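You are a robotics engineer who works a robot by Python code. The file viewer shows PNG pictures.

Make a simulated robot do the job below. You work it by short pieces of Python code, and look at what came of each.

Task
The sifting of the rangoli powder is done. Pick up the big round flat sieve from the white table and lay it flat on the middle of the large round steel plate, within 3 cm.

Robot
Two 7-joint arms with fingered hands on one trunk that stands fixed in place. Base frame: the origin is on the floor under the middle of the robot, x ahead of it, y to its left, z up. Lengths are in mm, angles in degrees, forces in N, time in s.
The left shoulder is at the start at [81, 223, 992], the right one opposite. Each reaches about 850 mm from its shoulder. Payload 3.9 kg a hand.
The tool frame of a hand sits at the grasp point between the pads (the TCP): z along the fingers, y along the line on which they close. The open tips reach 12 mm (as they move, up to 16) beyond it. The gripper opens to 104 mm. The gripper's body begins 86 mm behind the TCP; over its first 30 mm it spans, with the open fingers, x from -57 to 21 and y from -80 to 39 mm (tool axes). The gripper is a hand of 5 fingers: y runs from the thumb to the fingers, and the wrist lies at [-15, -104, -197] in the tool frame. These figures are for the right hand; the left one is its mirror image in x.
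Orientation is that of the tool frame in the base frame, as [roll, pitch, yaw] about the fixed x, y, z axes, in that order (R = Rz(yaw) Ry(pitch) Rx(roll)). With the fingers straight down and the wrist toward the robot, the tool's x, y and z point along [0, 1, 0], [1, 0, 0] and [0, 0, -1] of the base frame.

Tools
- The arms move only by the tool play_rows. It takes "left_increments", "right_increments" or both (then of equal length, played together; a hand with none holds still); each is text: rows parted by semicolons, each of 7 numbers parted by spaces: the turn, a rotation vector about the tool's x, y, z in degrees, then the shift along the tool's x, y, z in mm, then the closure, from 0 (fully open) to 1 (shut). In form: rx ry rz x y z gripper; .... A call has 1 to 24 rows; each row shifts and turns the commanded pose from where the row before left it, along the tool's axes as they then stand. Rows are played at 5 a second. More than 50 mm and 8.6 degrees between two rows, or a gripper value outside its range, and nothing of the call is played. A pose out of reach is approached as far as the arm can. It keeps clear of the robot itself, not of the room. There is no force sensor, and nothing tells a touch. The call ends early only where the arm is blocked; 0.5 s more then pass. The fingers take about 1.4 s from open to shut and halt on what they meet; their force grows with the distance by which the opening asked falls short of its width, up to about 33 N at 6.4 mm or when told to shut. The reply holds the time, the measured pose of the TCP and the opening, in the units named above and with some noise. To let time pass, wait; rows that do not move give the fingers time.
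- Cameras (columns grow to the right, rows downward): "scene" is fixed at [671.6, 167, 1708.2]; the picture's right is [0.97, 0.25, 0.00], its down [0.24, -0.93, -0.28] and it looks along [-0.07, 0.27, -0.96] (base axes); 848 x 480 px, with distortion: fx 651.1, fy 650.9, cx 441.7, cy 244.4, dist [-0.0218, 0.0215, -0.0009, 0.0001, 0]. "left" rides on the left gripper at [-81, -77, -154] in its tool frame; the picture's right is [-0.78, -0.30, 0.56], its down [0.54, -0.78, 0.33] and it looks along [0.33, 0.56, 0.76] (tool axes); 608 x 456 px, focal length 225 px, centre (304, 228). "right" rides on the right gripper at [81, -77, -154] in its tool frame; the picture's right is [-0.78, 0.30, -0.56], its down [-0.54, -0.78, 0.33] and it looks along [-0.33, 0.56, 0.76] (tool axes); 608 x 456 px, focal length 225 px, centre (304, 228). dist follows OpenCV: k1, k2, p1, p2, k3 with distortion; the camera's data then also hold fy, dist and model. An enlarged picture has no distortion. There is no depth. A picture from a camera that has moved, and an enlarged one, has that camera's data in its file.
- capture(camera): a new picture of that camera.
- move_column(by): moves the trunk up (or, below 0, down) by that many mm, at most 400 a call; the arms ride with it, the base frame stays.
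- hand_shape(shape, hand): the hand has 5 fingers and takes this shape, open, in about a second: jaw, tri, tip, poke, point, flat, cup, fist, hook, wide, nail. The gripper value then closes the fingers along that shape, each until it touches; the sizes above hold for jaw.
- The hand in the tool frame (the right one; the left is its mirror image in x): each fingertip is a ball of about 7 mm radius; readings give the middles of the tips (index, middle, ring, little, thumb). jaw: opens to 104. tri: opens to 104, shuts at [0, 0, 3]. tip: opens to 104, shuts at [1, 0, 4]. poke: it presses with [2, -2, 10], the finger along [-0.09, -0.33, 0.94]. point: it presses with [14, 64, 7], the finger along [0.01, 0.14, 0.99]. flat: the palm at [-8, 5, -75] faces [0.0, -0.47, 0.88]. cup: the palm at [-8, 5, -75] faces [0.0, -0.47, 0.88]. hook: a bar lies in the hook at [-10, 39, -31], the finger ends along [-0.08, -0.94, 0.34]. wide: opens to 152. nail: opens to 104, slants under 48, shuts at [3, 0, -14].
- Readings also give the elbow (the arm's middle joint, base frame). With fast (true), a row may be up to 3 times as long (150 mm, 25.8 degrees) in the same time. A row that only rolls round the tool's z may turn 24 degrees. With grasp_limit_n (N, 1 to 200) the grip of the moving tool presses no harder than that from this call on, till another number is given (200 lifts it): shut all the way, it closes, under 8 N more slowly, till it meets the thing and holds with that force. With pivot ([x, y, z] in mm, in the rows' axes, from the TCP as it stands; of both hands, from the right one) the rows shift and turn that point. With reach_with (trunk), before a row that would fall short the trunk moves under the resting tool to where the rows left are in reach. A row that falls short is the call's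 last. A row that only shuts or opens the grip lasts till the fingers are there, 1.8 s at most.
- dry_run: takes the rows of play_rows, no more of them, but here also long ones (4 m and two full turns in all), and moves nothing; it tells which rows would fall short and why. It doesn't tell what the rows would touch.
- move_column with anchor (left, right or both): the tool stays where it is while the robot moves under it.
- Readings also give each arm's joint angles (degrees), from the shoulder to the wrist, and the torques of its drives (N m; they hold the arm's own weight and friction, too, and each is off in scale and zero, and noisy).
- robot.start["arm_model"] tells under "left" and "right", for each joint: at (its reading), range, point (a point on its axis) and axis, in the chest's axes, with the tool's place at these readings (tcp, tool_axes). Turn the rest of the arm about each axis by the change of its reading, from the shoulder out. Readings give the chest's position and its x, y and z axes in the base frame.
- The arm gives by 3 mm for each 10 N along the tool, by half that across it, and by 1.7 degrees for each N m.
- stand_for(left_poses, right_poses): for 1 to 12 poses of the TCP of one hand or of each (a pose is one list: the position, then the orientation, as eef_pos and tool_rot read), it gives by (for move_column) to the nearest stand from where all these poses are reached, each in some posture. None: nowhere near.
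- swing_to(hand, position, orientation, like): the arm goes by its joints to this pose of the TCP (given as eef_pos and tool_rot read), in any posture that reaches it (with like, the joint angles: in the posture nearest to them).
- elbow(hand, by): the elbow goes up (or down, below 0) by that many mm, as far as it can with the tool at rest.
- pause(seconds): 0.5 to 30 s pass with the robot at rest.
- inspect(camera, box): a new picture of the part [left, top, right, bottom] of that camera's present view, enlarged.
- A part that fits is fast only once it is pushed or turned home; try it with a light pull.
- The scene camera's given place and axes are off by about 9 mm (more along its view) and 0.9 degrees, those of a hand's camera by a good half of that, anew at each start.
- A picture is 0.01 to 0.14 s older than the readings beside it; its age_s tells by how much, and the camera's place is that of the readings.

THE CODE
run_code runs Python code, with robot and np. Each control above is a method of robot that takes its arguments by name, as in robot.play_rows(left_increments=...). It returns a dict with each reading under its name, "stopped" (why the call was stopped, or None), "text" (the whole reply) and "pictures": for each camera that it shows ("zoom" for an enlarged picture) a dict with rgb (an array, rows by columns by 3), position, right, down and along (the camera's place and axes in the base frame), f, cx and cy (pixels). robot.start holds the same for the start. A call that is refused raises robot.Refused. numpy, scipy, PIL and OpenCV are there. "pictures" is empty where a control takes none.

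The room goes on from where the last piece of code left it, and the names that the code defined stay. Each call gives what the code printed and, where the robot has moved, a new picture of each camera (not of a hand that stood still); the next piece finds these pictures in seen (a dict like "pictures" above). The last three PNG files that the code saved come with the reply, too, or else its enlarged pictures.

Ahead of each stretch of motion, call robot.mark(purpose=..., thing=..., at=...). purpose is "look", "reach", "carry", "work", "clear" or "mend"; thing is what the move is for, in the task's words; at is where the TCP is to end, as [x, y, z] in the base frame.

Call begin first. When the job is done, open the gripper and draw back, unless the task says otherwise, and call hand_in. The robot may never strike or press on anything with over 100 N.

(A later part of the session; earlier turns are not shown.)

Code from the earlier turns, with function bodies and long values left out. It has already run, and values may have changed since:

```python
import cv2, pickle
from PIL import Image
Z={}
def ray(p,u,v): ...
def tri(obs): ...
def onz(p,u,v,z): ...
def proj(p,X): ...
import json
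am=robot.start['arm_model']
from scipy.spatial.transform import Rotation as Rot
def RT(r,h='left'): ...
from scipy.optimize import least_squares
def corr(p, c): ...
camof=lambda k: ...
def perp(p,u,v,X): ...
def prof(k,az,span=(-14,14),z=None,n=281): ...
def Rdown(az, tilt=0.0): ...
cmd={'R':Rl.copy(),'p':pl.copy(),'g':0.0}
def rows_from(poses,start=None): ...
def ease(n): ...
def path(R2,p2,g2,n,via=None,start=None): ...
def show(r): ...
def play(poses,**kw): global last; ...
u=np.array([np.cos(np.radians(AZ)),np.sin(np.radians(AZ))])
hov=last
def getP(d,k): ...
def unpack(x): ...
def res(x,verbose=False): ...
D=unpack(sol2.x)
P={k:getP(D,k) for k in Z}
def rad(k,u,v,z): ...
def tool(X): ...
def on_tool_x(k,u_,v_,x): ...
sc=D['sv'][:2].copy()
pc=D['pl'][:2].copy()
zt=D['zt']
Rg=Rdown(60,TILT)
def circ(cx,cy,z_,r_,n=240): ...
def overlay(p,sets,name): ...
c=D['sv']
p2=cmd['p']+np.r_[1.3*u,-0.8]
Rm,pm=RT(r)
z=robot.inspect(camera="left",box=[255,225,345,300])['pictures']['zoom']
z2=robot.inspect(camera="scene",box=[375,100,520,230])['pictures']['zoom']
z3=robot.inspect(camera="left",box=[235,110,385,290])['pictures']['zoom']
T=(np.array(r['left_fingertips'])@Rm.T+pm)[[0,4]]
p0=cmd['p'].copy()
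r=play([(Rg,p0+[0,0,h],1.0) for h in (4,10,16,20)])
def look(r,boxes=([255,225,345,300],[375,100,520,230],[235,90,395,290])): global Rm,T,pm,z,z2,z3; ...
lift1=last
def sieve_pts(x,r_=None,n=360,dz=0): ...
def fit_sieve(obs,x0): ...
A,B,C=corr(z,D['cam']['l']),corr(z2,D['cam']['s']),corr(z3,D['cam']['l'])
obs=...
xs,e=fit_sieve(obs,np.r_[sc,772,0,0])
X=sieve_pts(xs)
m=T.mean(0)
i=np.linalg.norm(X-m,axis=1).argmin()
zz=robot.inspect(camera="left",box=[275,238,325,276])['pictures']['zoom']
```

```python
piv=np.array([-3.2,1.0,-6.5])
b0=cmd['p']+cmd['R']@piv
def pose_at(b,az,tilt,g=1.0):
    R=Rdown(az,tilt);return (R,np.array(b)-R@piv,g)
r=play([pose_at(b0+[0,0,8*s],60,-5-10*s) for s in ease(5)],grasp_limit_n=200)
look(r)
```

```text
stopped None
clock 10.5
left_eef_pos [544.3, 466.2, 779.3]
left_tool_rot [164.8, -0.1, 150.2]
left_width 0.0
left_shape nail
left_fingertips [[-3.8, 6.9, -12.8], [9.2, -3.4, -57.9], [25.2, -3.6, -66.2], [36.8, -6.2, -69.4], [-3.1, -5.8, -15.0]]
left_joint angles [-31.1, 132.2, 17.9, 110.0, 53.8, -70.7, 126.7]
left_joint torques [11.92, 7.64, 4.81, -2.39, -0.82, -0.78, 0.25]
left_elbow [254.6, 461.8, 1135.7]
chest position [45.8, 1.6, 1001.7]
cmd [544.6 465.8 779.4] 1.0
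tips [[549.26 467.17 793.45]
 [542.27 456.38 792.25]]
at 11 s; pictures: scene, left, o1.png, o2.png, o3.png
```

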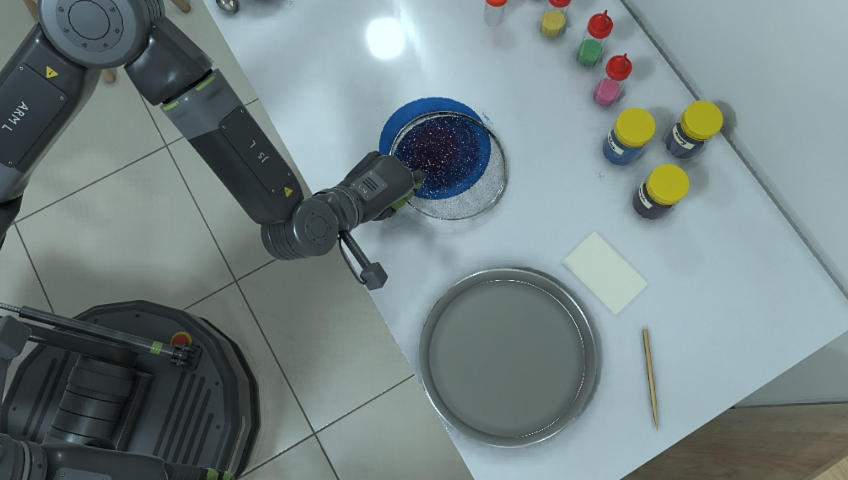

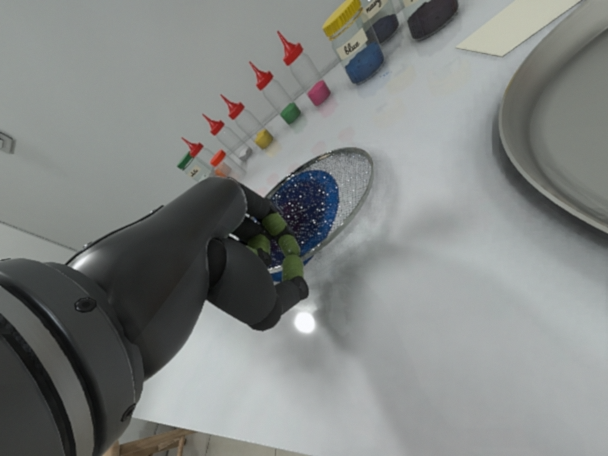

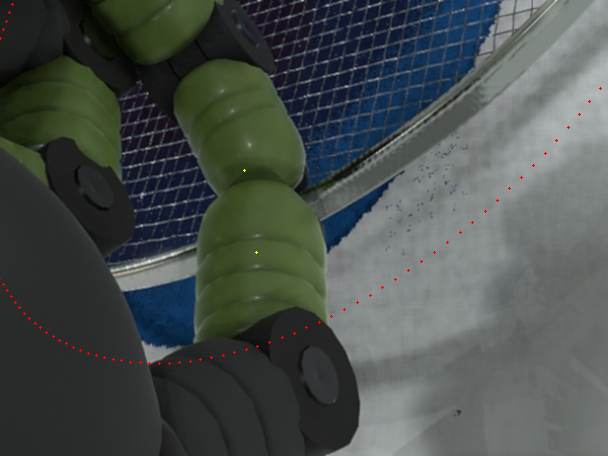

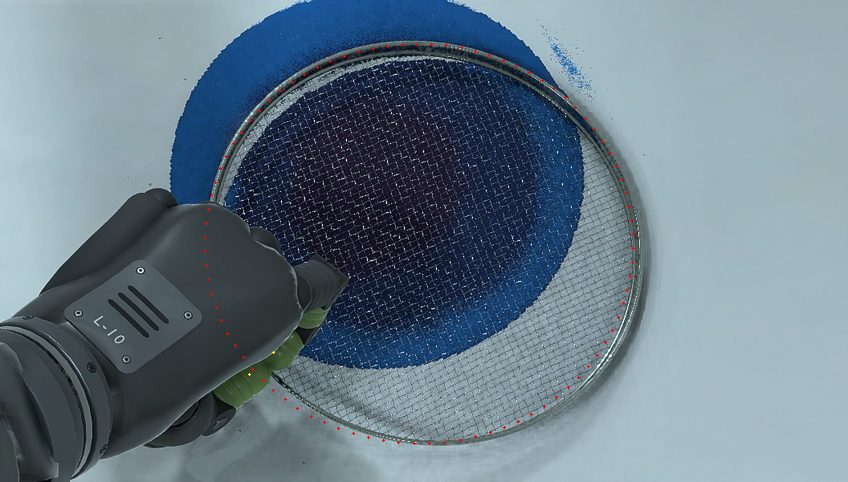

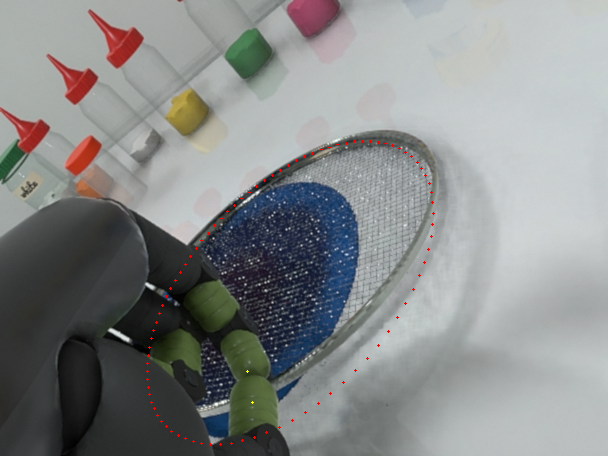

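```python
lift2=last
A,B,C=corr(z,D['cam']['l']),corr(z2,D['cam']['s']),corr(z3,D['cam']['l'])
obs=[(A,150,266),(A,330,183),(A,430,119),(A,540,22),(B,420,43),(B,265,104),(B,218,180),(B,562,93),(B,640,250),(B,440,441),(B,330,410),(B,585,380),(C,388,132),(C,436,185),(C,270,178),(C,370,302)]
xs,e=fit_sieve(obs,np.r_[sc,772,0,0]);print(xs,e)
X=sieve_pts(xs);print('low/high',X[X[:,2].argmin()],X[X[:,2].argmax()])
m=T.mean(0);i=np.linalg.norm(X-m,axis=1).argmin();print('bead in tool',(X[i]-pm)@Rm)
overlay(A,[(X,(255,0,0))],'o1.png')
zz=robot.inspect(camera="left",box=[275,238,325,276])['pictures']['zoom'];Image.fromarray(np.clip(zz['rgb']*1.8,0,255).astype(np.uint8)).save('o2.png')
zz=robot.inspect(camera="right",box=[0,55,76,125])['pictures']['zoom'];overlay(corr(zz,D['cam']['r']),[(X[::3],(255,0,0)),(T,(255,255,0))],'o3.png')
```

```text
[595.39 538.21 774.88  -4.51   6.49] [-0.14 -0.54  0.39  0.47  0.22 -0.28  0.82  0.91 -0.87  0.55 -0.64 -1.58
  1.57  1.14 -0.35 -0.18]
low/high [667.44 588.66 762.67] [523.35 487.76 787.09]
bead in tool [-3.92  1.74 -6.67]
at 11 s; pictures: o1.png, o2.png, o3.png
```

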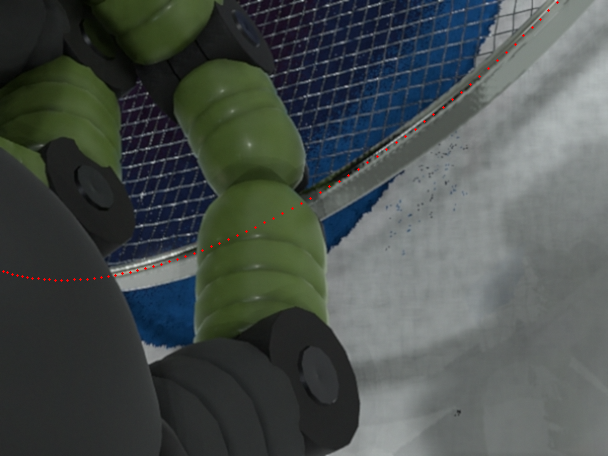

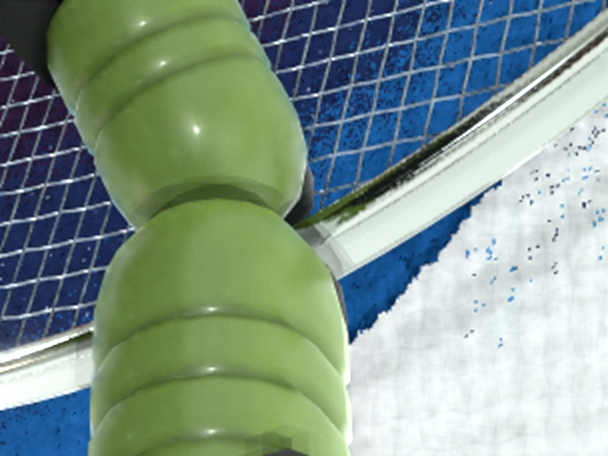

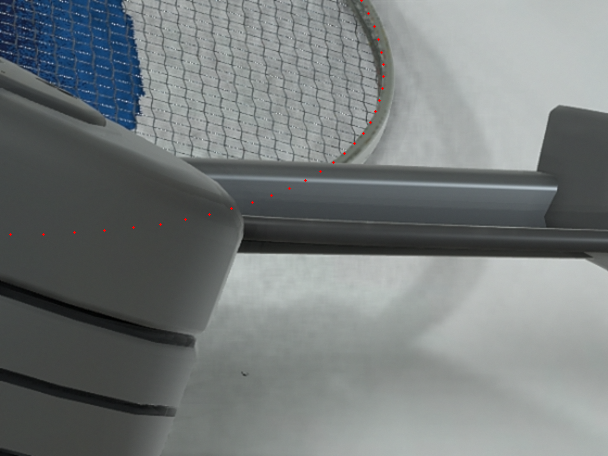

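```python
def eul(R): return [float(a) for a in Rot.from_matrix(R).as_euler('xyz',degrees=True)]
def P6(cxy,az,inside=False,z=752.,tilt=0):
    uu=np.array([np.cos(np.radians(az)),np.sin(np.radians(az))])
    R=Rdown(az if inside else az+180,tilt)
    return [float(a) for a in [*(np.array(cxy)+88.3*uu),z]]+eul(R)
for cxy in [(595,538),(560,480),(530,440),(747,280)]:
    for az in (-120,-90,-60,-45):
        r=robot.stand_for(right_poses=[P6(cxy,az)])
        print(cxy,az,'R',r.get('by'),r['text'][:150].replace('\n',' '))
print(json.dumps(am['right'],default=lambda a:np.array(a).tolist()))
```

```text
(595, 538) -120 R None by: None
(595, 538) -90 R None by: None
(595, 538) -60 R None by: None
(595, 538) -45 R None by: None
(560, 480) -120 R None by: None
(560, 480) -90 R None by: None
(560, 480) -60 R None by: None
(560, 480) -45 R None by: None
(530, 440) -120 R None by: None
(530, 440) -90 R None by: None
(530, 440) -60 R None by: None
(530, 440) -45 R None by: None
(747, 280) -120 R None by: None
(747, 280) -90 R None by: None
(747, 280) -60 R None by: None
(747, 280) -45 R None by: None
{"at": [131.11, 7.2, -70.41, 100.16, -97.32, 109.47, -90.01], "range": [[-66.0, 170.0], [-23.0, 147.0], [-147.0, 147.0], [2.0, 144.0], [-164.0, 164.0], [-115.0, 115.0], [-172.0, 172.0]], "point": [[38.4, -155.8, 0.0], [38.5, -225.3, -0.2], [111.8, -237.8, 64.0], [280.4, -248.1, 220.5], [269.2, -156.1, 255.0], [215.3, 37.5, 298.5], [258.3, 37.7, 264.3]], "axis": [[0.0006, -1.0, -0.0022], [0.6587, 0.0021, -0.7524], [0.7465, -0.1264, 0.6532], [-0.652, -0.3346, 0.6804], [-0.2622, 0.9415, 0.2117], [-0.6225, 0.0026, -0.7826], [0.7826, 0.004, -0.6225]], "slides": [false, false, false, false, false, false, false], "tcp": [365.8, 53.4, 133.8], "tool_axes": [[-0.0015, 1.0, 0.0044], [0.9681, 0.0004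, 0.2504], [0.2504, 0.0047, -0.9681]]}
at 11 s; pictures: scene
```

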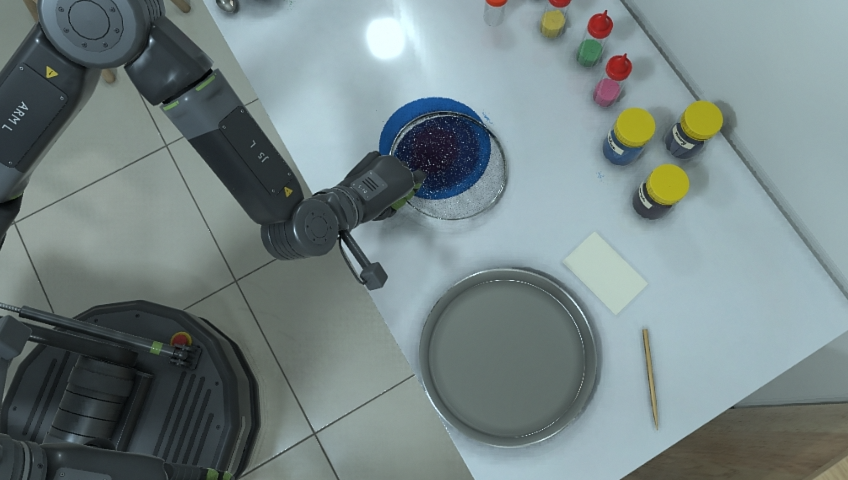

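```python
b1=cmd['p']+cmd['R']@piv
pp=[pose_at(b1+[0,0,3*s],60,-15-15*s) for s in ease(7)]
t=robot.dry_run(left_increments=rows_from(pp))['text'];print(t)
if t.startswith('every'):
    r=play(pp)
    look(r,([255,225,345,300],[375,100,520,230],[235,130,415,300]))
```

```text
every row is in reach
left fingertips at the last pose, as now bent (base frame): [[549.0, 465.0, 798.0], [523.0, 445.0, 832.0], [506.0, 448.0, 838.0], [494.0, 451.0, 841.0], [542.0, 455.0, 793.0]]
stopped None
clock 12.4
left_eef_pos [545.2, 468.1, 784.2]
left_tool_rot [149.8, -0.1, 150.2]
left_width 0.0
left_shape nail
left_fingertips [[-3.8, 6.9, -12.8], [9.2, -3.4, -57.9], [25.2, -3.6, -66.2], [36.8, -6.2, -69.4], [-2.0, -5.9, -16.0]]
left_joint angles [-38.2, 132.6, 21.7, 114.6, 39.0, -86.5, 136.8]
left_joint torques [11.83, 6.93, 4.06, -2.29, -0.73, -0.85, 0.19]
left_elbow [275.3, 458.6, 1113.1]
chest position [46.1, 1.9, 999.3]
cmd [545.4 467.2 782.8] 1.0
tips [[548.28 465.79 798.73]
 [540.42 455.69 795.06]]
at 12 s; pictures: scene, left, o1.png, o2.png, o3.png
```

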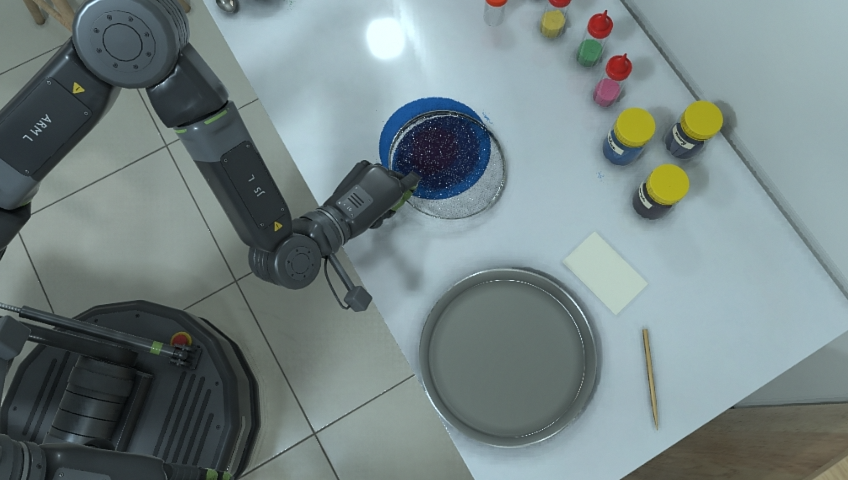

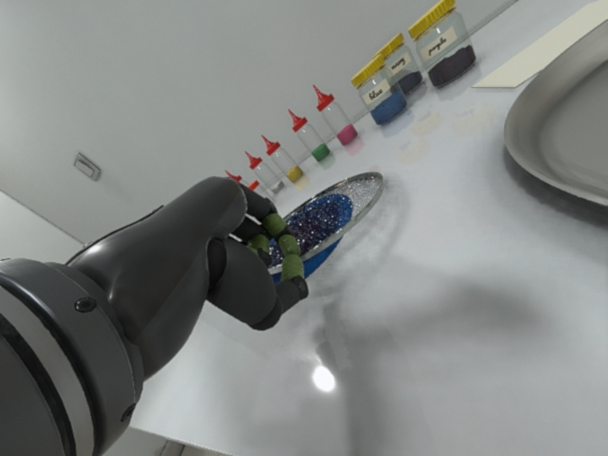

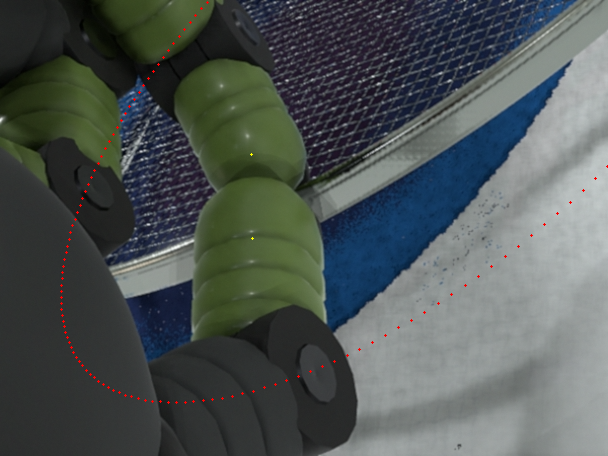

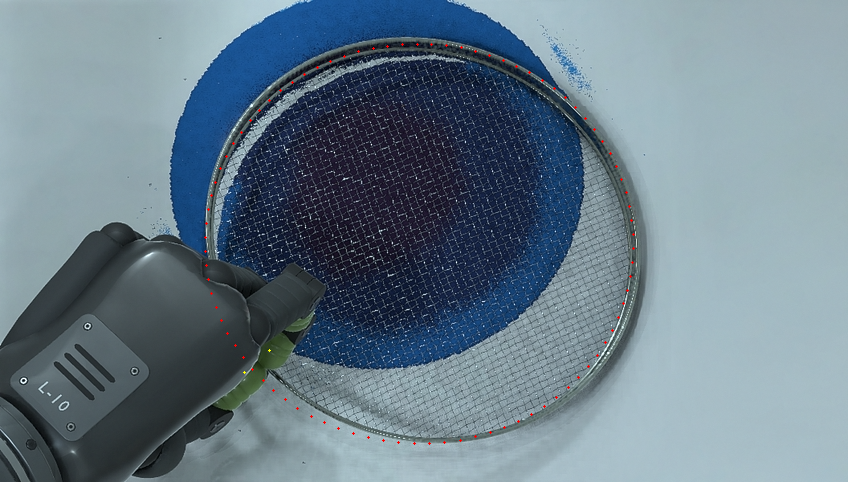

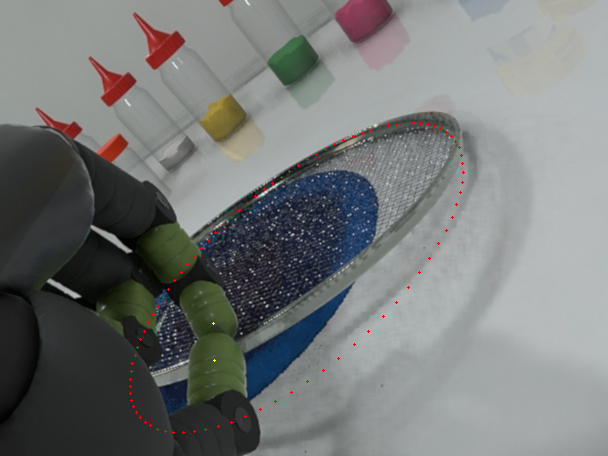

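```python
lift3=last
A,B,C=corr(z,D['cam']['l']),corr(z2,D['cam']['s']),corr(z3,D['cam']['l'])
obs=[(A,150,259),(A,340,181),(A,450,117),(A,590,12),(B,410,40),(B,258,103),(B,209,230),(B,558,93),(B,637,250),(B,440,439),(B,330,407),(B,583,378),(C,430,114),(C,290,172),(C,370,250)]
xs,e=fit_sieve(obs,np.r_[sc,772,0,0]);print(xs,e)
X=sieve_pts(xs);print('low/high',X[X[:,2].argmin()],X[X[:,2].argmax()])
m=T.mean(0);i=np.linalg.norm(X-m,axis=1).argmin();print('bead in tool',(X[i]-pm)@Rm)
zz=robot.inspect(camera="left",box=[275,238,325,276])['pictures']['zoom'];Image.fromarray(np.clip(zz['rgb']*1.6,0,255).astype(np.uint8)).save('o1.png')
zz=robot.inspect(camera="scene",box=[385,180,435,212])['pictures']['zoom'];Image.fromarray(np.clip(zz['rgb']*1.6,0,255).astype(np.uint8)).save('o2.png')
zz=robot.inspect(camera="right",box=[0,55,76,125])['pictures']['zoom'];overlay(corr(zz,D['cam']['r']),[(X[::3],(255,0,0)),(T,(255,255,0))],'o3.png')
```

```text
[594.01 538.24 777.    -4.85   7.67] [-2.48  0.04  1.3   1.16  0.06 -0.2   0.46  0.14 -0.53  0.75 -1.13 -1.3
  0.88 -0.18 -1.37]
low/high [668.37 584.7  762.99] [519.65 491.79 791.01]
bead in tool [-3.    0.51 -6.11]
at 12 s; pictures: o1.png, o2.png, o3.png
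```

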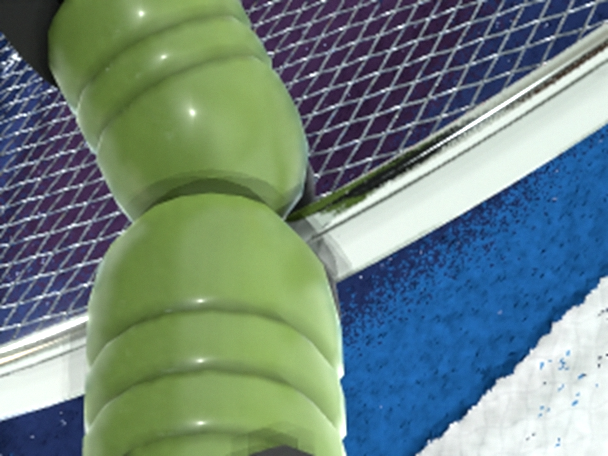

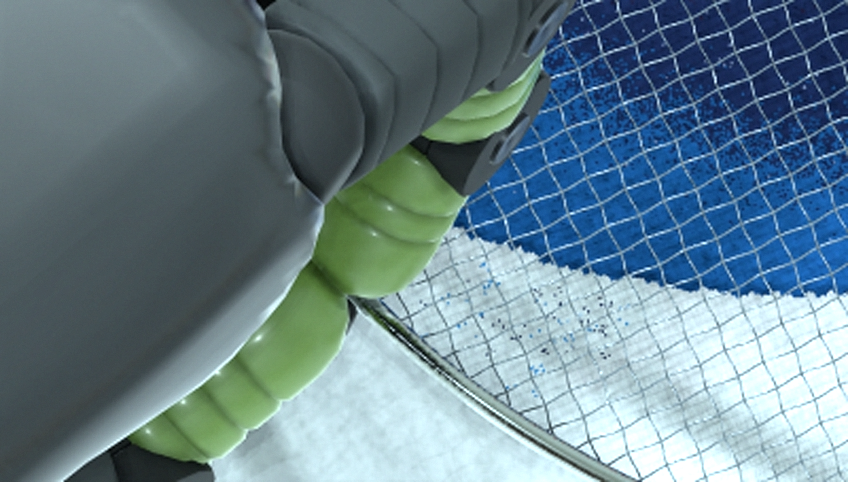

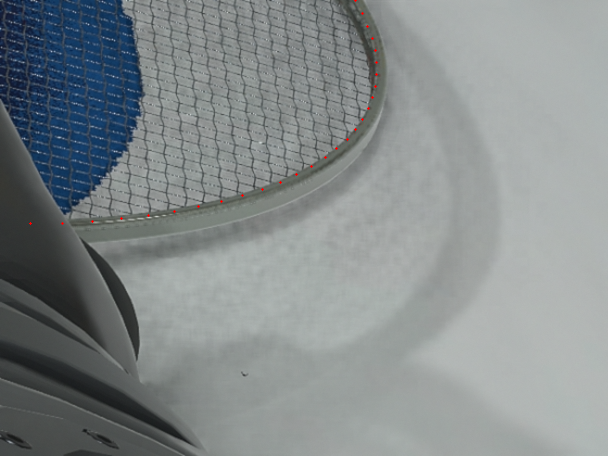

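```python
b2=cmd['p']+cmd['R']@piv
Lc=177.6;f_=np.array([np.cos(np.radians(57)),np.sin(np.radians(57)),0]);up=np.array([0,0,1.])
a0=8.0
Fp=b2+f_*Lc*np.cos(np.radians(a0))-up*Lc*np.sin(np.radians(a0))
def arc(a,F=None,f=None):
    F=Fp if F is None else F;f=f_ if f is None else f
    return F-f*Lc*np.cos(np.radians(a))+up*Lc*np.sin(np.radians(a))
pp=[pose_at(arc(a0+20*s),60,-30) for s in ease(8)]
t=robot.dry_run(left_increments=rows_from(pp))['text'];print(t)
if t.startswith('every'):
    r=play(pp)
    look(r,([255,225,345,300],[375,100,520,230],[235,150,435,320]))
```

```text
every row is in reach
left fingertips at the last pose, as now bent (base frame): [[560.0, 481.0, 856.0], [533.0, 460.0, 890.0], [517.0, 464.0, 897.0], [505.0, 467.0, 899.0], [552.0, 471.0, 852.0]]
stopped None
clock 14.2
left_eef_pos [556.6, 483.5, 841.2]
left_tool_rot [149.9, -0.2, 150.2]
left_width 0.0
left_shape nail
left_fingertips [[-4.2, 4.5, -13.9], [7.9, -3.3, -59.1], [25.2, -3.6, -66.2], [36.8, -6.2, -69.4], [-1.7, -2.7, -16.9]]
left_joint angles [-28.5, 130.0, 21.3, 113.2, 42.6, -84.2, 126.4]
left_joint torques [11.88, 7.21, 4.53, -2.91, -0.77, -0.67, 0.16]
left_elbow [242.0, 469.3, 1131.5]
chest position [46.1, 2.0, 999.3]
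cmd [555.8 483.2 841.5] 1.0
tips [[558.76 478.72 855.47]
 [552.74 473.25 854.46]]
at 14 s; pictures: scene, left, o1.png, o2.png, o3.png
```

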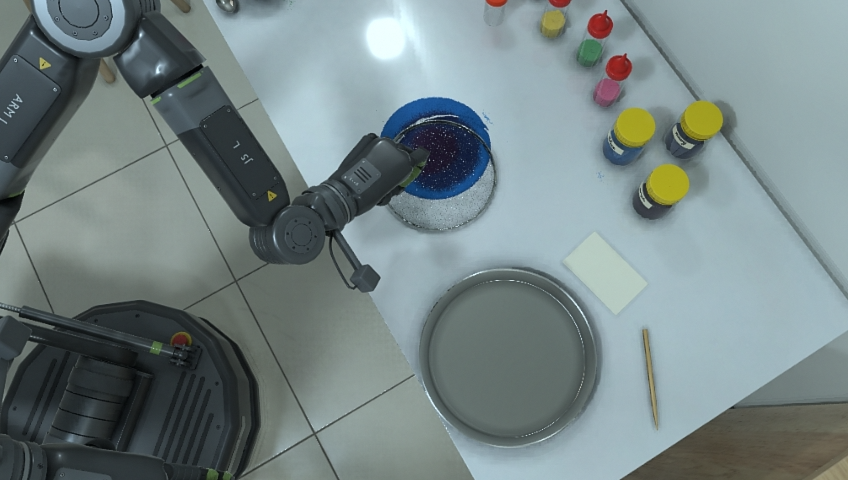

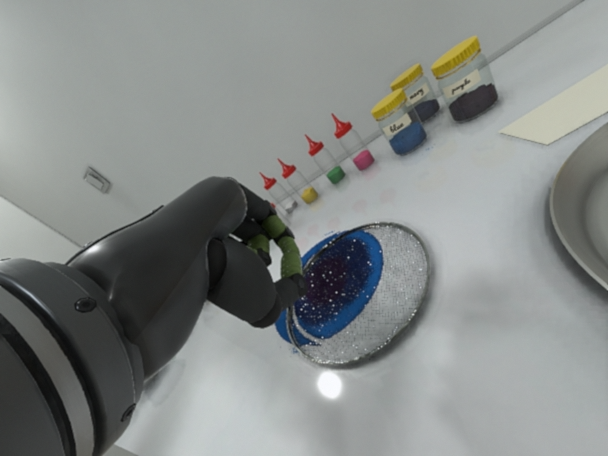

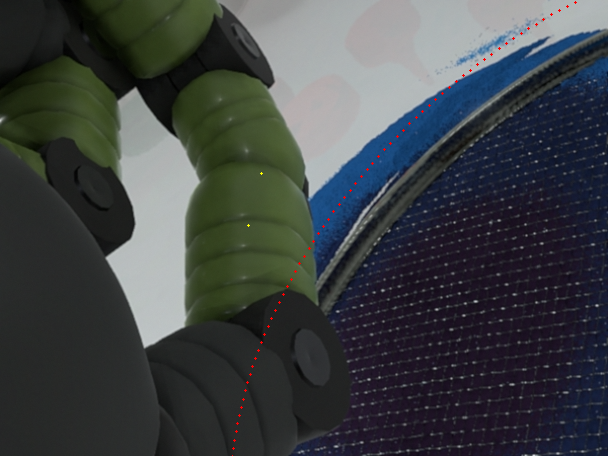

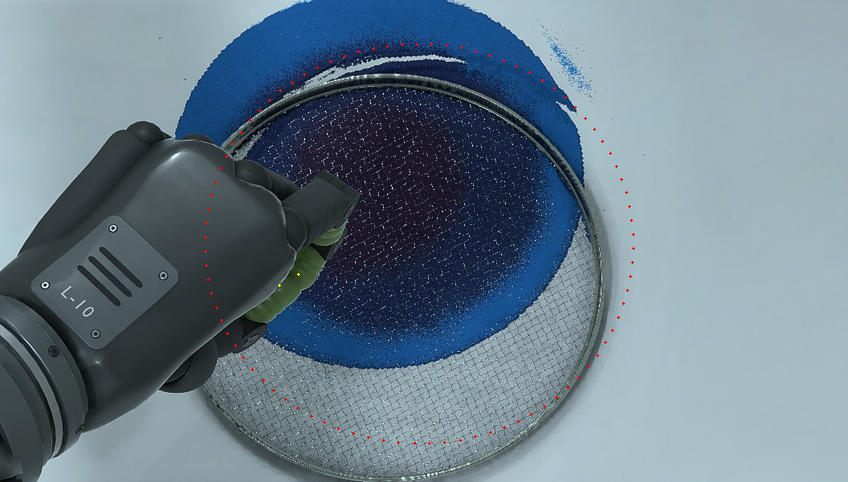

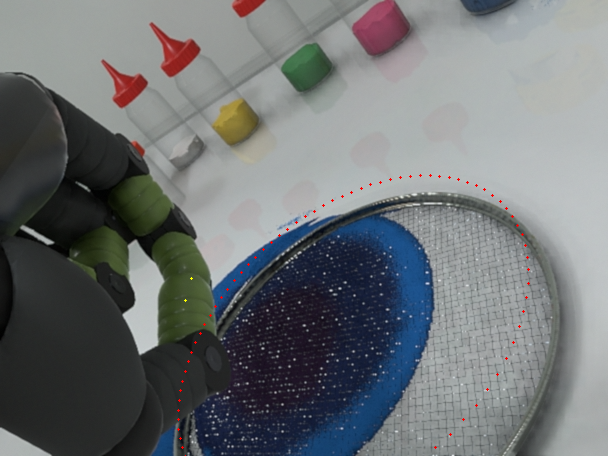

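```python
slip=last
s1=robot.inspect(camera="scene",box=[360,85,520,240])['pictures']['zoom']
l1=robot.inspect(camera="left",box=[265,210,445,380])['pictures']['zoom']
r1=robot.inspect(camera="right",box=[0,20,110,140])['pictures']['zoom']
```

```text
at 14 s; pictures: 095_zoom.png, 096_zoom.png, 097_zoom.png
```

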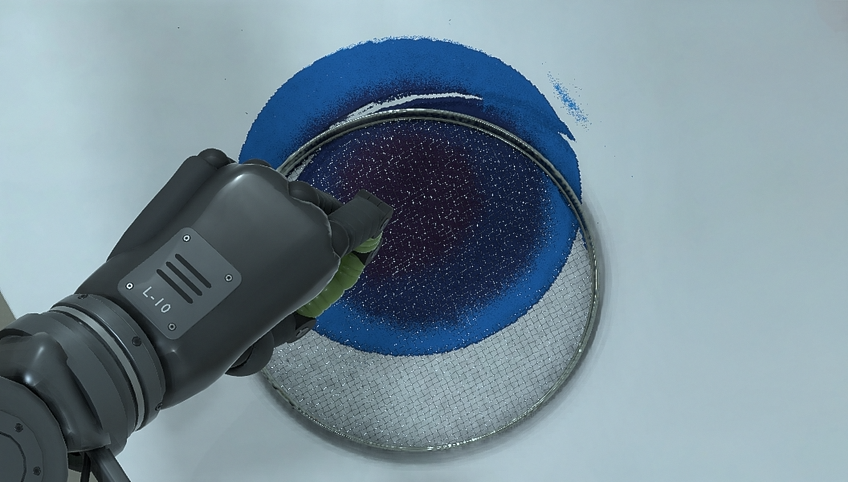

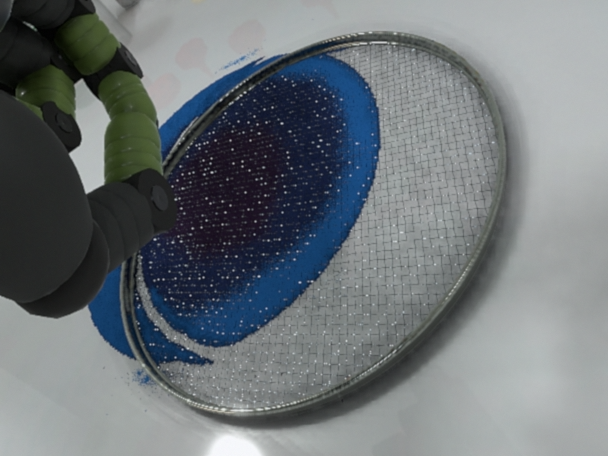

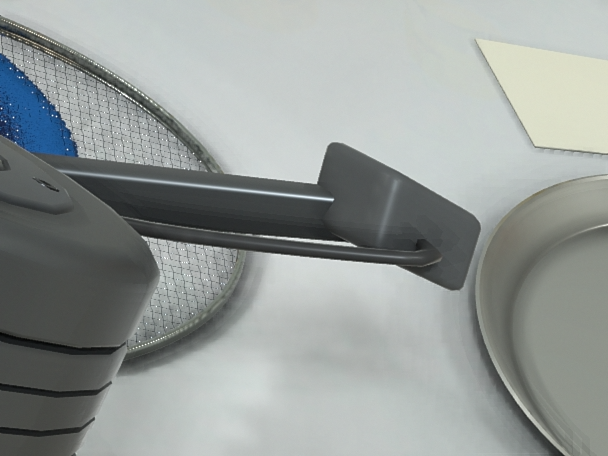

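```python
A,B=corr(l1,D['cam']['l']),corr(s1,D['cam']['s'])
obs=[(B,410,112),(B,597,285),(B,440,449),(B,330,423),(B,540,153),(B,560,387),(A,380,35),(A,504,170),(A,240,412),(A,400,347),(A,124,290),(A,160,383)]
def fit_flat(obs,z_,x0):
    f=lambda x:np.array([np.linalg.norm(onz(p,uu,vv,z_)[:2]-x)-D['sv'][3] for p,uu,vv in obs])
    s=least_squares(f,x0,loss='soft_l1');return s.x,f(s.x)
sc2,e=fit_flat(obs,D['sv'][2],sc);print(sc2,e)
def topmap(p,cxy,z_,half=130,s=2.2):
    n=int(2*half*s);g=np.linspace(-half,half,n);XX,YY=np.meshgrid(cxy[0]+g,cxy[1]-g)
    uv=proj(p,np.stack([XX.ravel(),YY.ravel(),np.full(n*n,z_)],1)).astype(np.float32).reshape(n,n,2)
    im=cv2.remap(p['rgb'],uv[...,0],uv[...,1],cv2.INTER_LINEAR)
    for a in range(-180,180,15):
        q=(int(n/2+s*100*np.cos(np.radians(a))),int(n/2-s*100*np.sin(np.radians(a))))
        cv2.circle(im,q,2,(255,0,0),-1);cv2.putText(im,str(a),q,0,0.4,(255,255,0),1)
    return im
Image.fromarray(np.concatenate([topmap(A,sc2,zt+1),topmap(B,sc2,zt+1)],1)).save('map.png')
# plate floor
for k,uu,vv in [('s_plate',410,58),('s_plate',598,250),('s_plate',440,427),('s_plate',540,110),('r_card',200,157),('l_card',193,280),('l_card',380,89)]:
    print(k,[round(np.linalg.norm(onz(P[k],uu,vv,zt+h)[:2]-pc),1) for h in (1,3,5)])
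```

```text
[581.73 521.74] [-0.4  -0.14  0.59 -2.36  1.42  1.22 -2.14 -0.08  0.54 -0.3  -0.4   0.77]
s_plate [np.float64(111.3), np.float64(110.9), np.float64(110.5)]
s_plate [np.float64(111.1), np.float64(110.6), np.float64(110.2)]
s_plate [np.float64(111.5), np.float64(111.4), np.float64(111.3)]
s_plate [np.float64(111.7), np.float64(111.2), np.float64(110.7)]
r_card [np.float64(112.1), np.float64(110.1), np.float64(108.1)]
l_card [np.float64(111.3), np.float64(110.0), np.float64(108.7)]
l_card [np.float64(114.2), np.float64(111.8), np.float64(109.4)]
at 14 s; pictures: map.png
```

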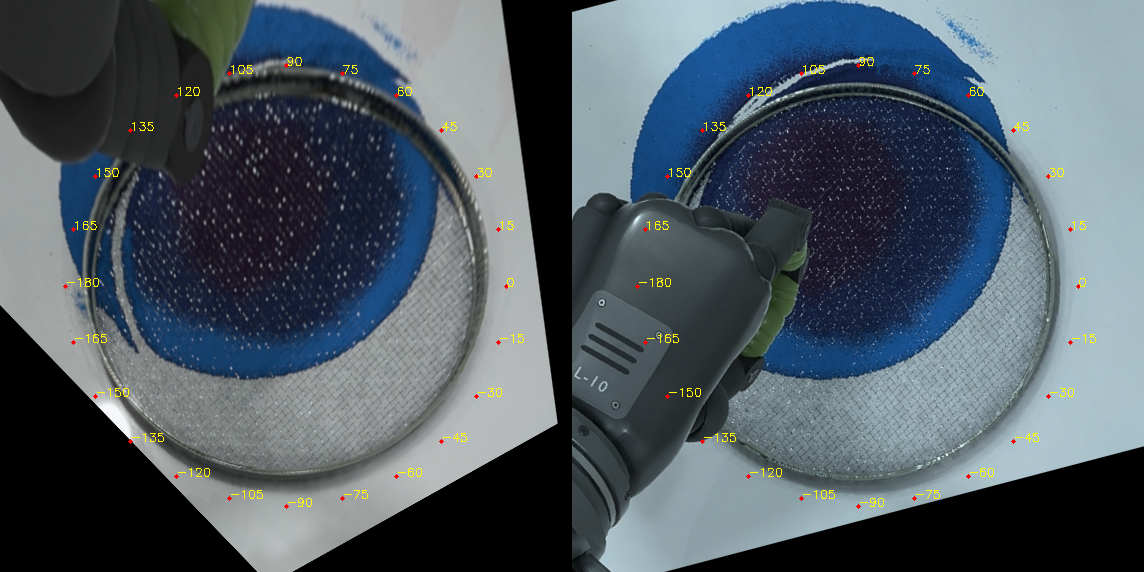

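```python
def dirv(az): return np.array([np.cos(np.radians(az)),np.sin(np.radians(az)),0.])
AZ1=20.;AZ2=5.
zf=zt+2.5   # plate floor
g1=np.r_[sc2,0]+88.3*dirv(AZ1)
R1=Rdown(AZ1,0)
tcp1=np.r_[g1[:2],751.2]-R1@np.array([-3.0,0.5,0])
piv=np.array([-3.0,0.5,-7.0])
def arcp(F,az,a,extra=0.):
    a=np.radians(a);L=176.8+extra;h=4.0
    return F+dirv(az)*(L*np.cos(a)-h*np.sin(a))+up*(L*np.sin(a)+h*np.cos(a))
F1=np.r_[sc2,zt]-88.5*dirv(AZ1)
F2=np.r_[pc,zf]-(88.5+11)*dirv(AZ2)
seq=[(R1,tcp1+[0,0,30],.85),(R1,tcp1,.85)]
seq+=[pose_at(arcp(F1,AZ1,a),AZ1,-a*82/88) for a in (15,30,45,60,75,88)]
top1=arcp(F1,AZ1,88)+[0,0,40];top2=arcp(F2,AZ2,88)+[0,0,40]
seq+=[pose_at(top1,AZ1,-82),pose_at((top1+top2)/2+[40,30,0],12,-82),pose_at(top2,AZ2,-82)]
seq+=[pose_at(arcp(F2,AZ2,a),AZ2,-(12+a*70/88)) for a in (88,75,60,45,30,15,0)]
print(tcp1,F1,F2)
print(robot.dry_run(left_increments=rows_from(seq))['text'])
# index finger geometry
def on_tool_x2(p,r,u_,v_,x):
    R,pp=RT(r);o,d=ray(corr(p,D['cam']['l']),u_,v_);ot=(o-pp)@R;dt=d@R;return (ot+dt*(x-ot[0])/dt[0]).round(1)
print('index DIP (24mm open)',[on_tool_x2(Z['l2_idx'],hov,290,105,x) for x in (-8,-9,-10)])
print('index DIP (shut)',[on_tool_x2(z,slip,245,38,x) for x in (-10,-11,-12)],'thumb IP',[on_tool_x2(z,slip,313,357,x) for x in (-9,-10,-11)])
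```

```text
[663.2  554.59 751.2 ] [498.56 491.47 759.34] [647.63 271.2  761.84]
every row is in reach
left fingertips at the last pose, as now bent (base frame): [[828.0, 287.0, 773.0], [810.0, 297.0, 815.0], [806.0, 314.0, 822.0], [802.0, 326.0, 826.0], [819.0, 288.0, 774.0]]
index DIP (24mm open) [array([ -8. ,  36.9, -15.9]), array([ -9. ,  35.3, -17.7]), array([-10. ,  33.6, -19.5])]
index DIP (shut) [array([-10. ,  21.8, -17.1]), array([-11. ,  20.3, -19. ]), array([-12. ,  18.9, -20.9])] thumb IP [array([ -9. , -25.8, -24.2]), array([-10. , -26.6, -26. ]), array([-11. , -27.4, -27.8])]
at 14 s; pictures: scene
```

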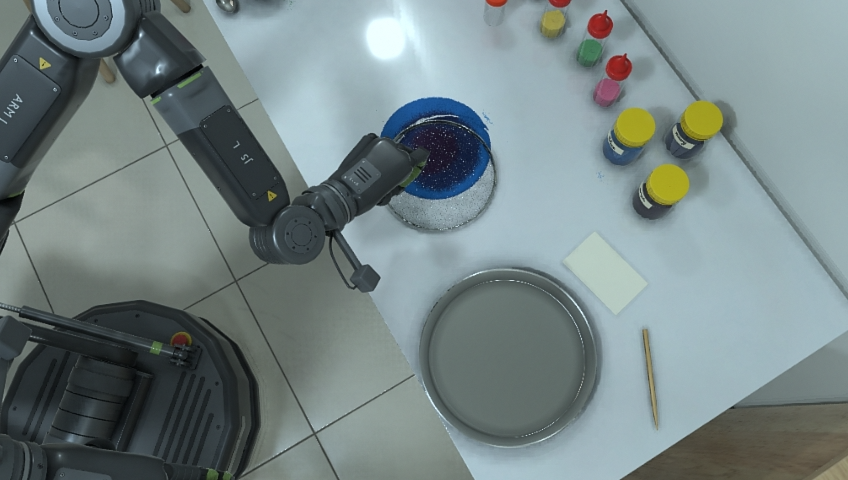

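```python
robot.mark(purpose="mend",thing="big round flat sieve",at=[float(t) for t in tcp1])
pre=tcp1+[0,0,7]
pp=[(R,p,0.85) for R,p,g in path(R1,pre,0.85,13,via=[np.r_[tcp1[:2],835],np.r_[tcp1[:2],800]])]
t=robot.dry_run(left_increments=rows_from(pp))['text'];print(t)
c=np.r_[sc2,D['sv'][2:]]
if t.startswith('every'):
    r=play(pp,grasp_limit_n=20)
    look(r,([255,225,345,300],[370,105,530,240],[200,220,400,456]))
```

```text
every row is in reach
left fingertips at the last pose, as now bent (base frame): [[670.0, 553.0, 773.0], [658.0, 562.0, 818.0], [651.0, 577.0, 825.0], [645.0, 588.0, 829.0], [662.0, 553.0, 776.0]]
stopped None
clock 17.3
left_eef_pos [663.7, 555.7, 758.4]
left_tool_rot [-179.8, -0.4, 110.1]
left_width 16.0
left_shape nail
left_fingertips [[-3.2, 14.4, -14.1], [7.5, -4.0, -46.7], [24.2, -7.5, -55.7], [37.0, -8.1, -61.7], [-2.8, -15.7, -15.4]]
left_joint angles [-52.8, 126.1, 38.1, 58.7, 105.2, -34.8, 22.8]
left_joint torques [15.01, 6.13, 4.61, -3.67, -0.19, 0.64, 0.24]
left_elbow [278.7, 481.7, 1052.5]
chest position [47.5, 2.6, 999.8]
cmd [663.2 554.6 758.2] 0.85
tips [[678.4  557.57 772.43]
 [650.01 547.59 773.83]]
at 17 s; pictures: scene, left, o1.png, o2.png, o3.png
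```

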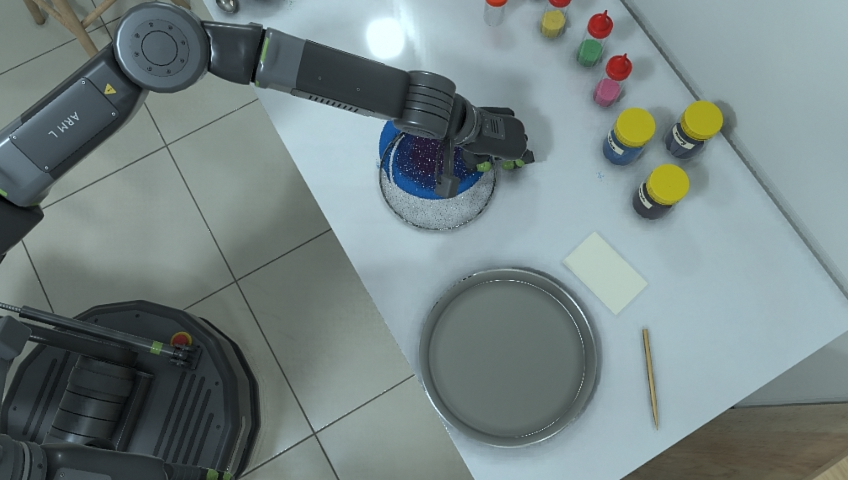

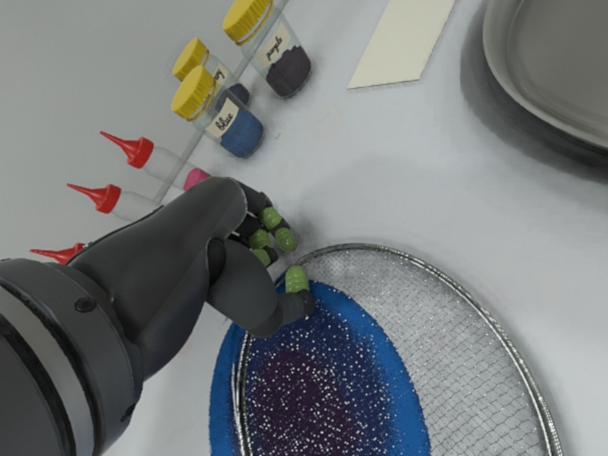

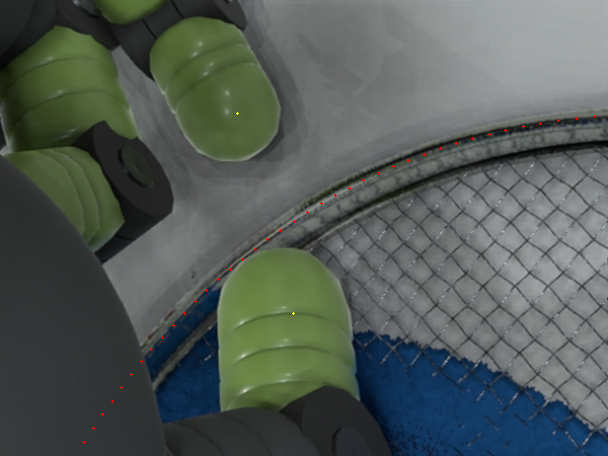

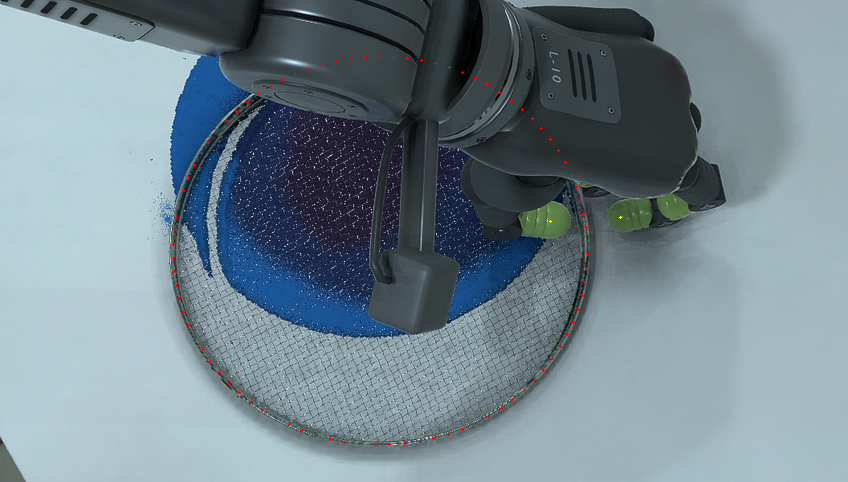

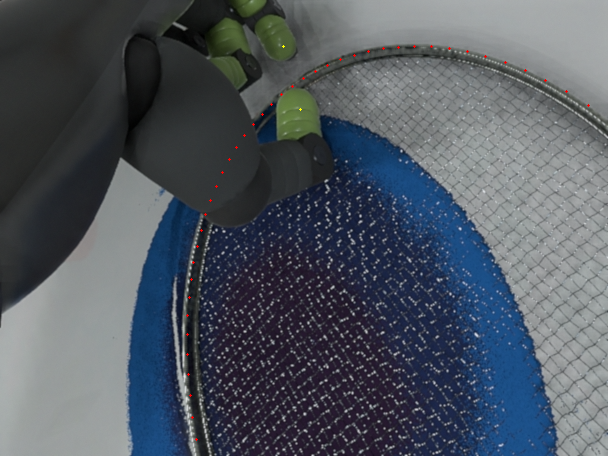

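```python
r=play([(R1,tcp1+[0,0,3],0.85),(R1,tcp1,0.85),(R1,tcp1,0.85),(R1,tcp1,1.0)],grasp_limit_n=20)
look(r,([255,225,345,300],[370,105,530,240],[275,238,325,276]))
shut2=r
```

```text
stopped None
clock 19.3
left_eef_pos [664.1, 555.2, 754.1]
left_tool_rot [180.0, -0.4, 110.3]
left_width 0.0
left_shape nail
left_fingertips [[-3.9, 3.4, -13.0], [8.1, -4.0, -48.6], [24.3, -6.8, -57.1], [36.9, -7.8, -62.9], [-1.9, -8.7, -15.9]]
left_joint angles [-53.4, 126.3, 38.1, 58.7, 105.1, -34.1, 23.3]
left_joint torques [12.88, 5.77, 3.89, -2.95, -0.07, 0.24, 0.12]
left_elbow [274.1, 480.2, 1051.5]
chest position [47.1, 2.3, 999.8]
cmd [663.2 554.6 751.2] 1.0
tips [[668.67 552.64 767.07]
 [656.64 550.3  769.99]]
at 19 s; pictures: scene, left, o1.png, o2.png, o3.png
```

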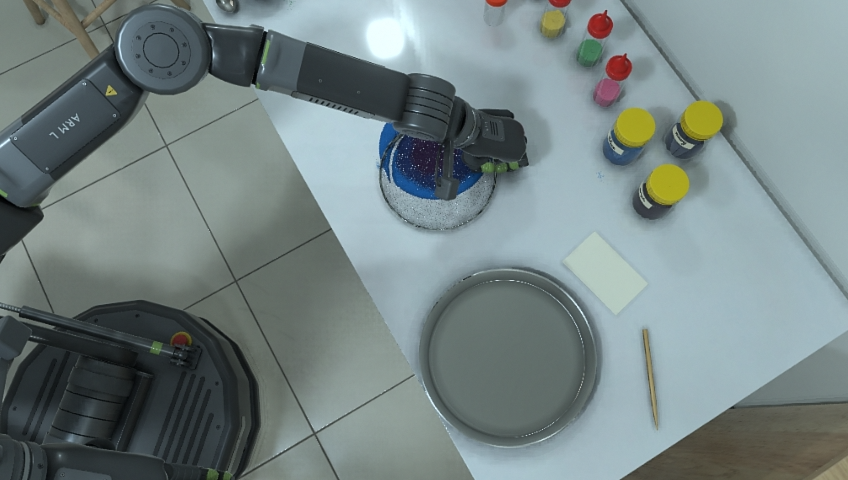

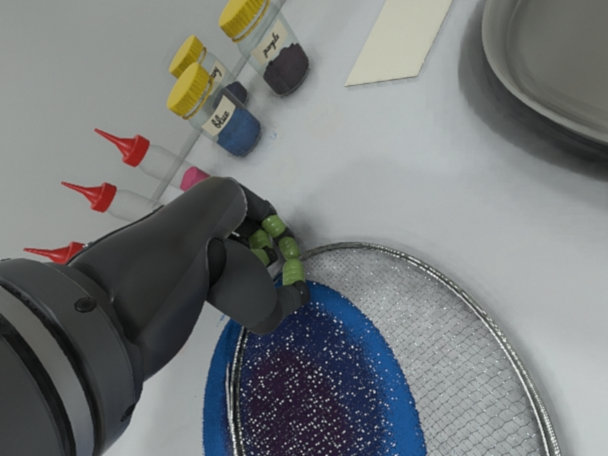

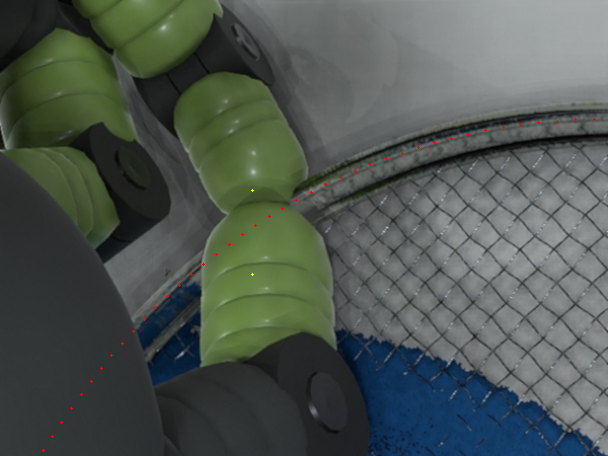

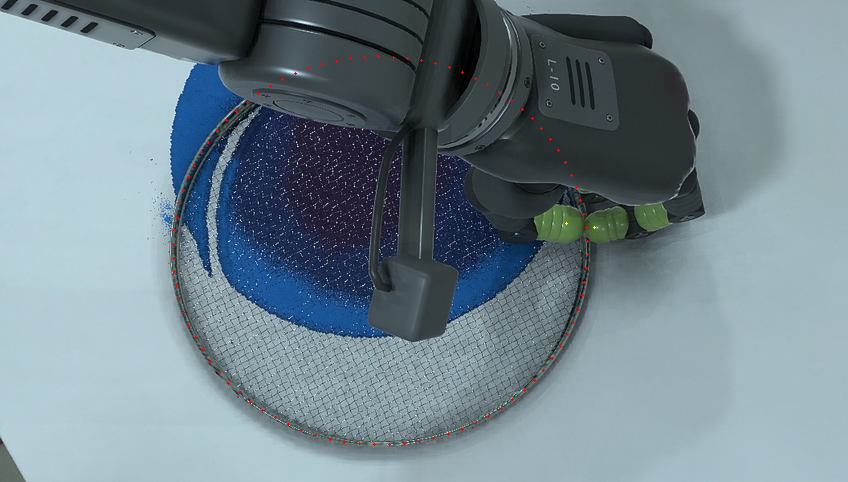

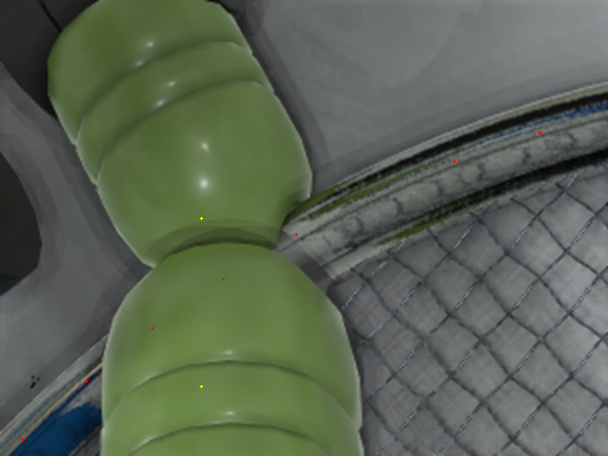

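```python
robot.mark(purpose="carry",thing="big round flat sieve",at=[float(t) for t in pose_at(arcp(F2,AZ2,0),AZ2,-12)[1]])
pp=[]
for s in ease(12):
    a=45*s
    pp.append(pose_at(arcp(F1,AZ1,a,extra=1.0*s),AZ1,-a*82/88))
pp=[(R1,tcp1+[0,0,3],1.0)]+pp
t=robot.dry_run(left_increments=rows_from(pp))['text'];print(t)
if t.startswith('every'):
    r=play(pp)
    look(r,([255,225,345,300],[360,105,530,250],[275,238,325,276]))
```

```text
every row is in reach
left fingertips at the last pose, as now bent (base frame): [[613.0, 532.0, 896.0], [581.0, 533.0, 917.0], [569.0, 547.0, 921.0], [560.0, 555.0, 924.0], [602.0, 530.0, 889.0]]
stopped None
clock 22.2
left_eef_pos [618.1, 538.5, 883.1]
left_tool_rot [138.0, 0.0, 110.4]
left_width 0.0
left_shape nail
left_fingertips [[-3.4, 2.3, -13.7], [7.9, -2.8, -57.1], [25.1, -3.8, -64.6], [37.2, -6.8, -71.2], [-2.1, -5.2, -15.1]]
left_joint angles [-32.5, 95.3, 38.7, 104.0, 7.6, -37.2, 90.6]
left_joint torques [8.02, 10.16, 7.57, -0.97, -0.75, -0.03, 0.21]
left_elbow [121.2, 548.5, 1009.2]
chest position [45.2, 2.9, 999.9]
cmd [617.1 537.8 882.4] 1.0
tips [[612.3  532.71 894.82]
 [605.74 531.66 890.84]]
at 22 s; pictures: scene, left, o1.png, o2.png, o3.png
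```

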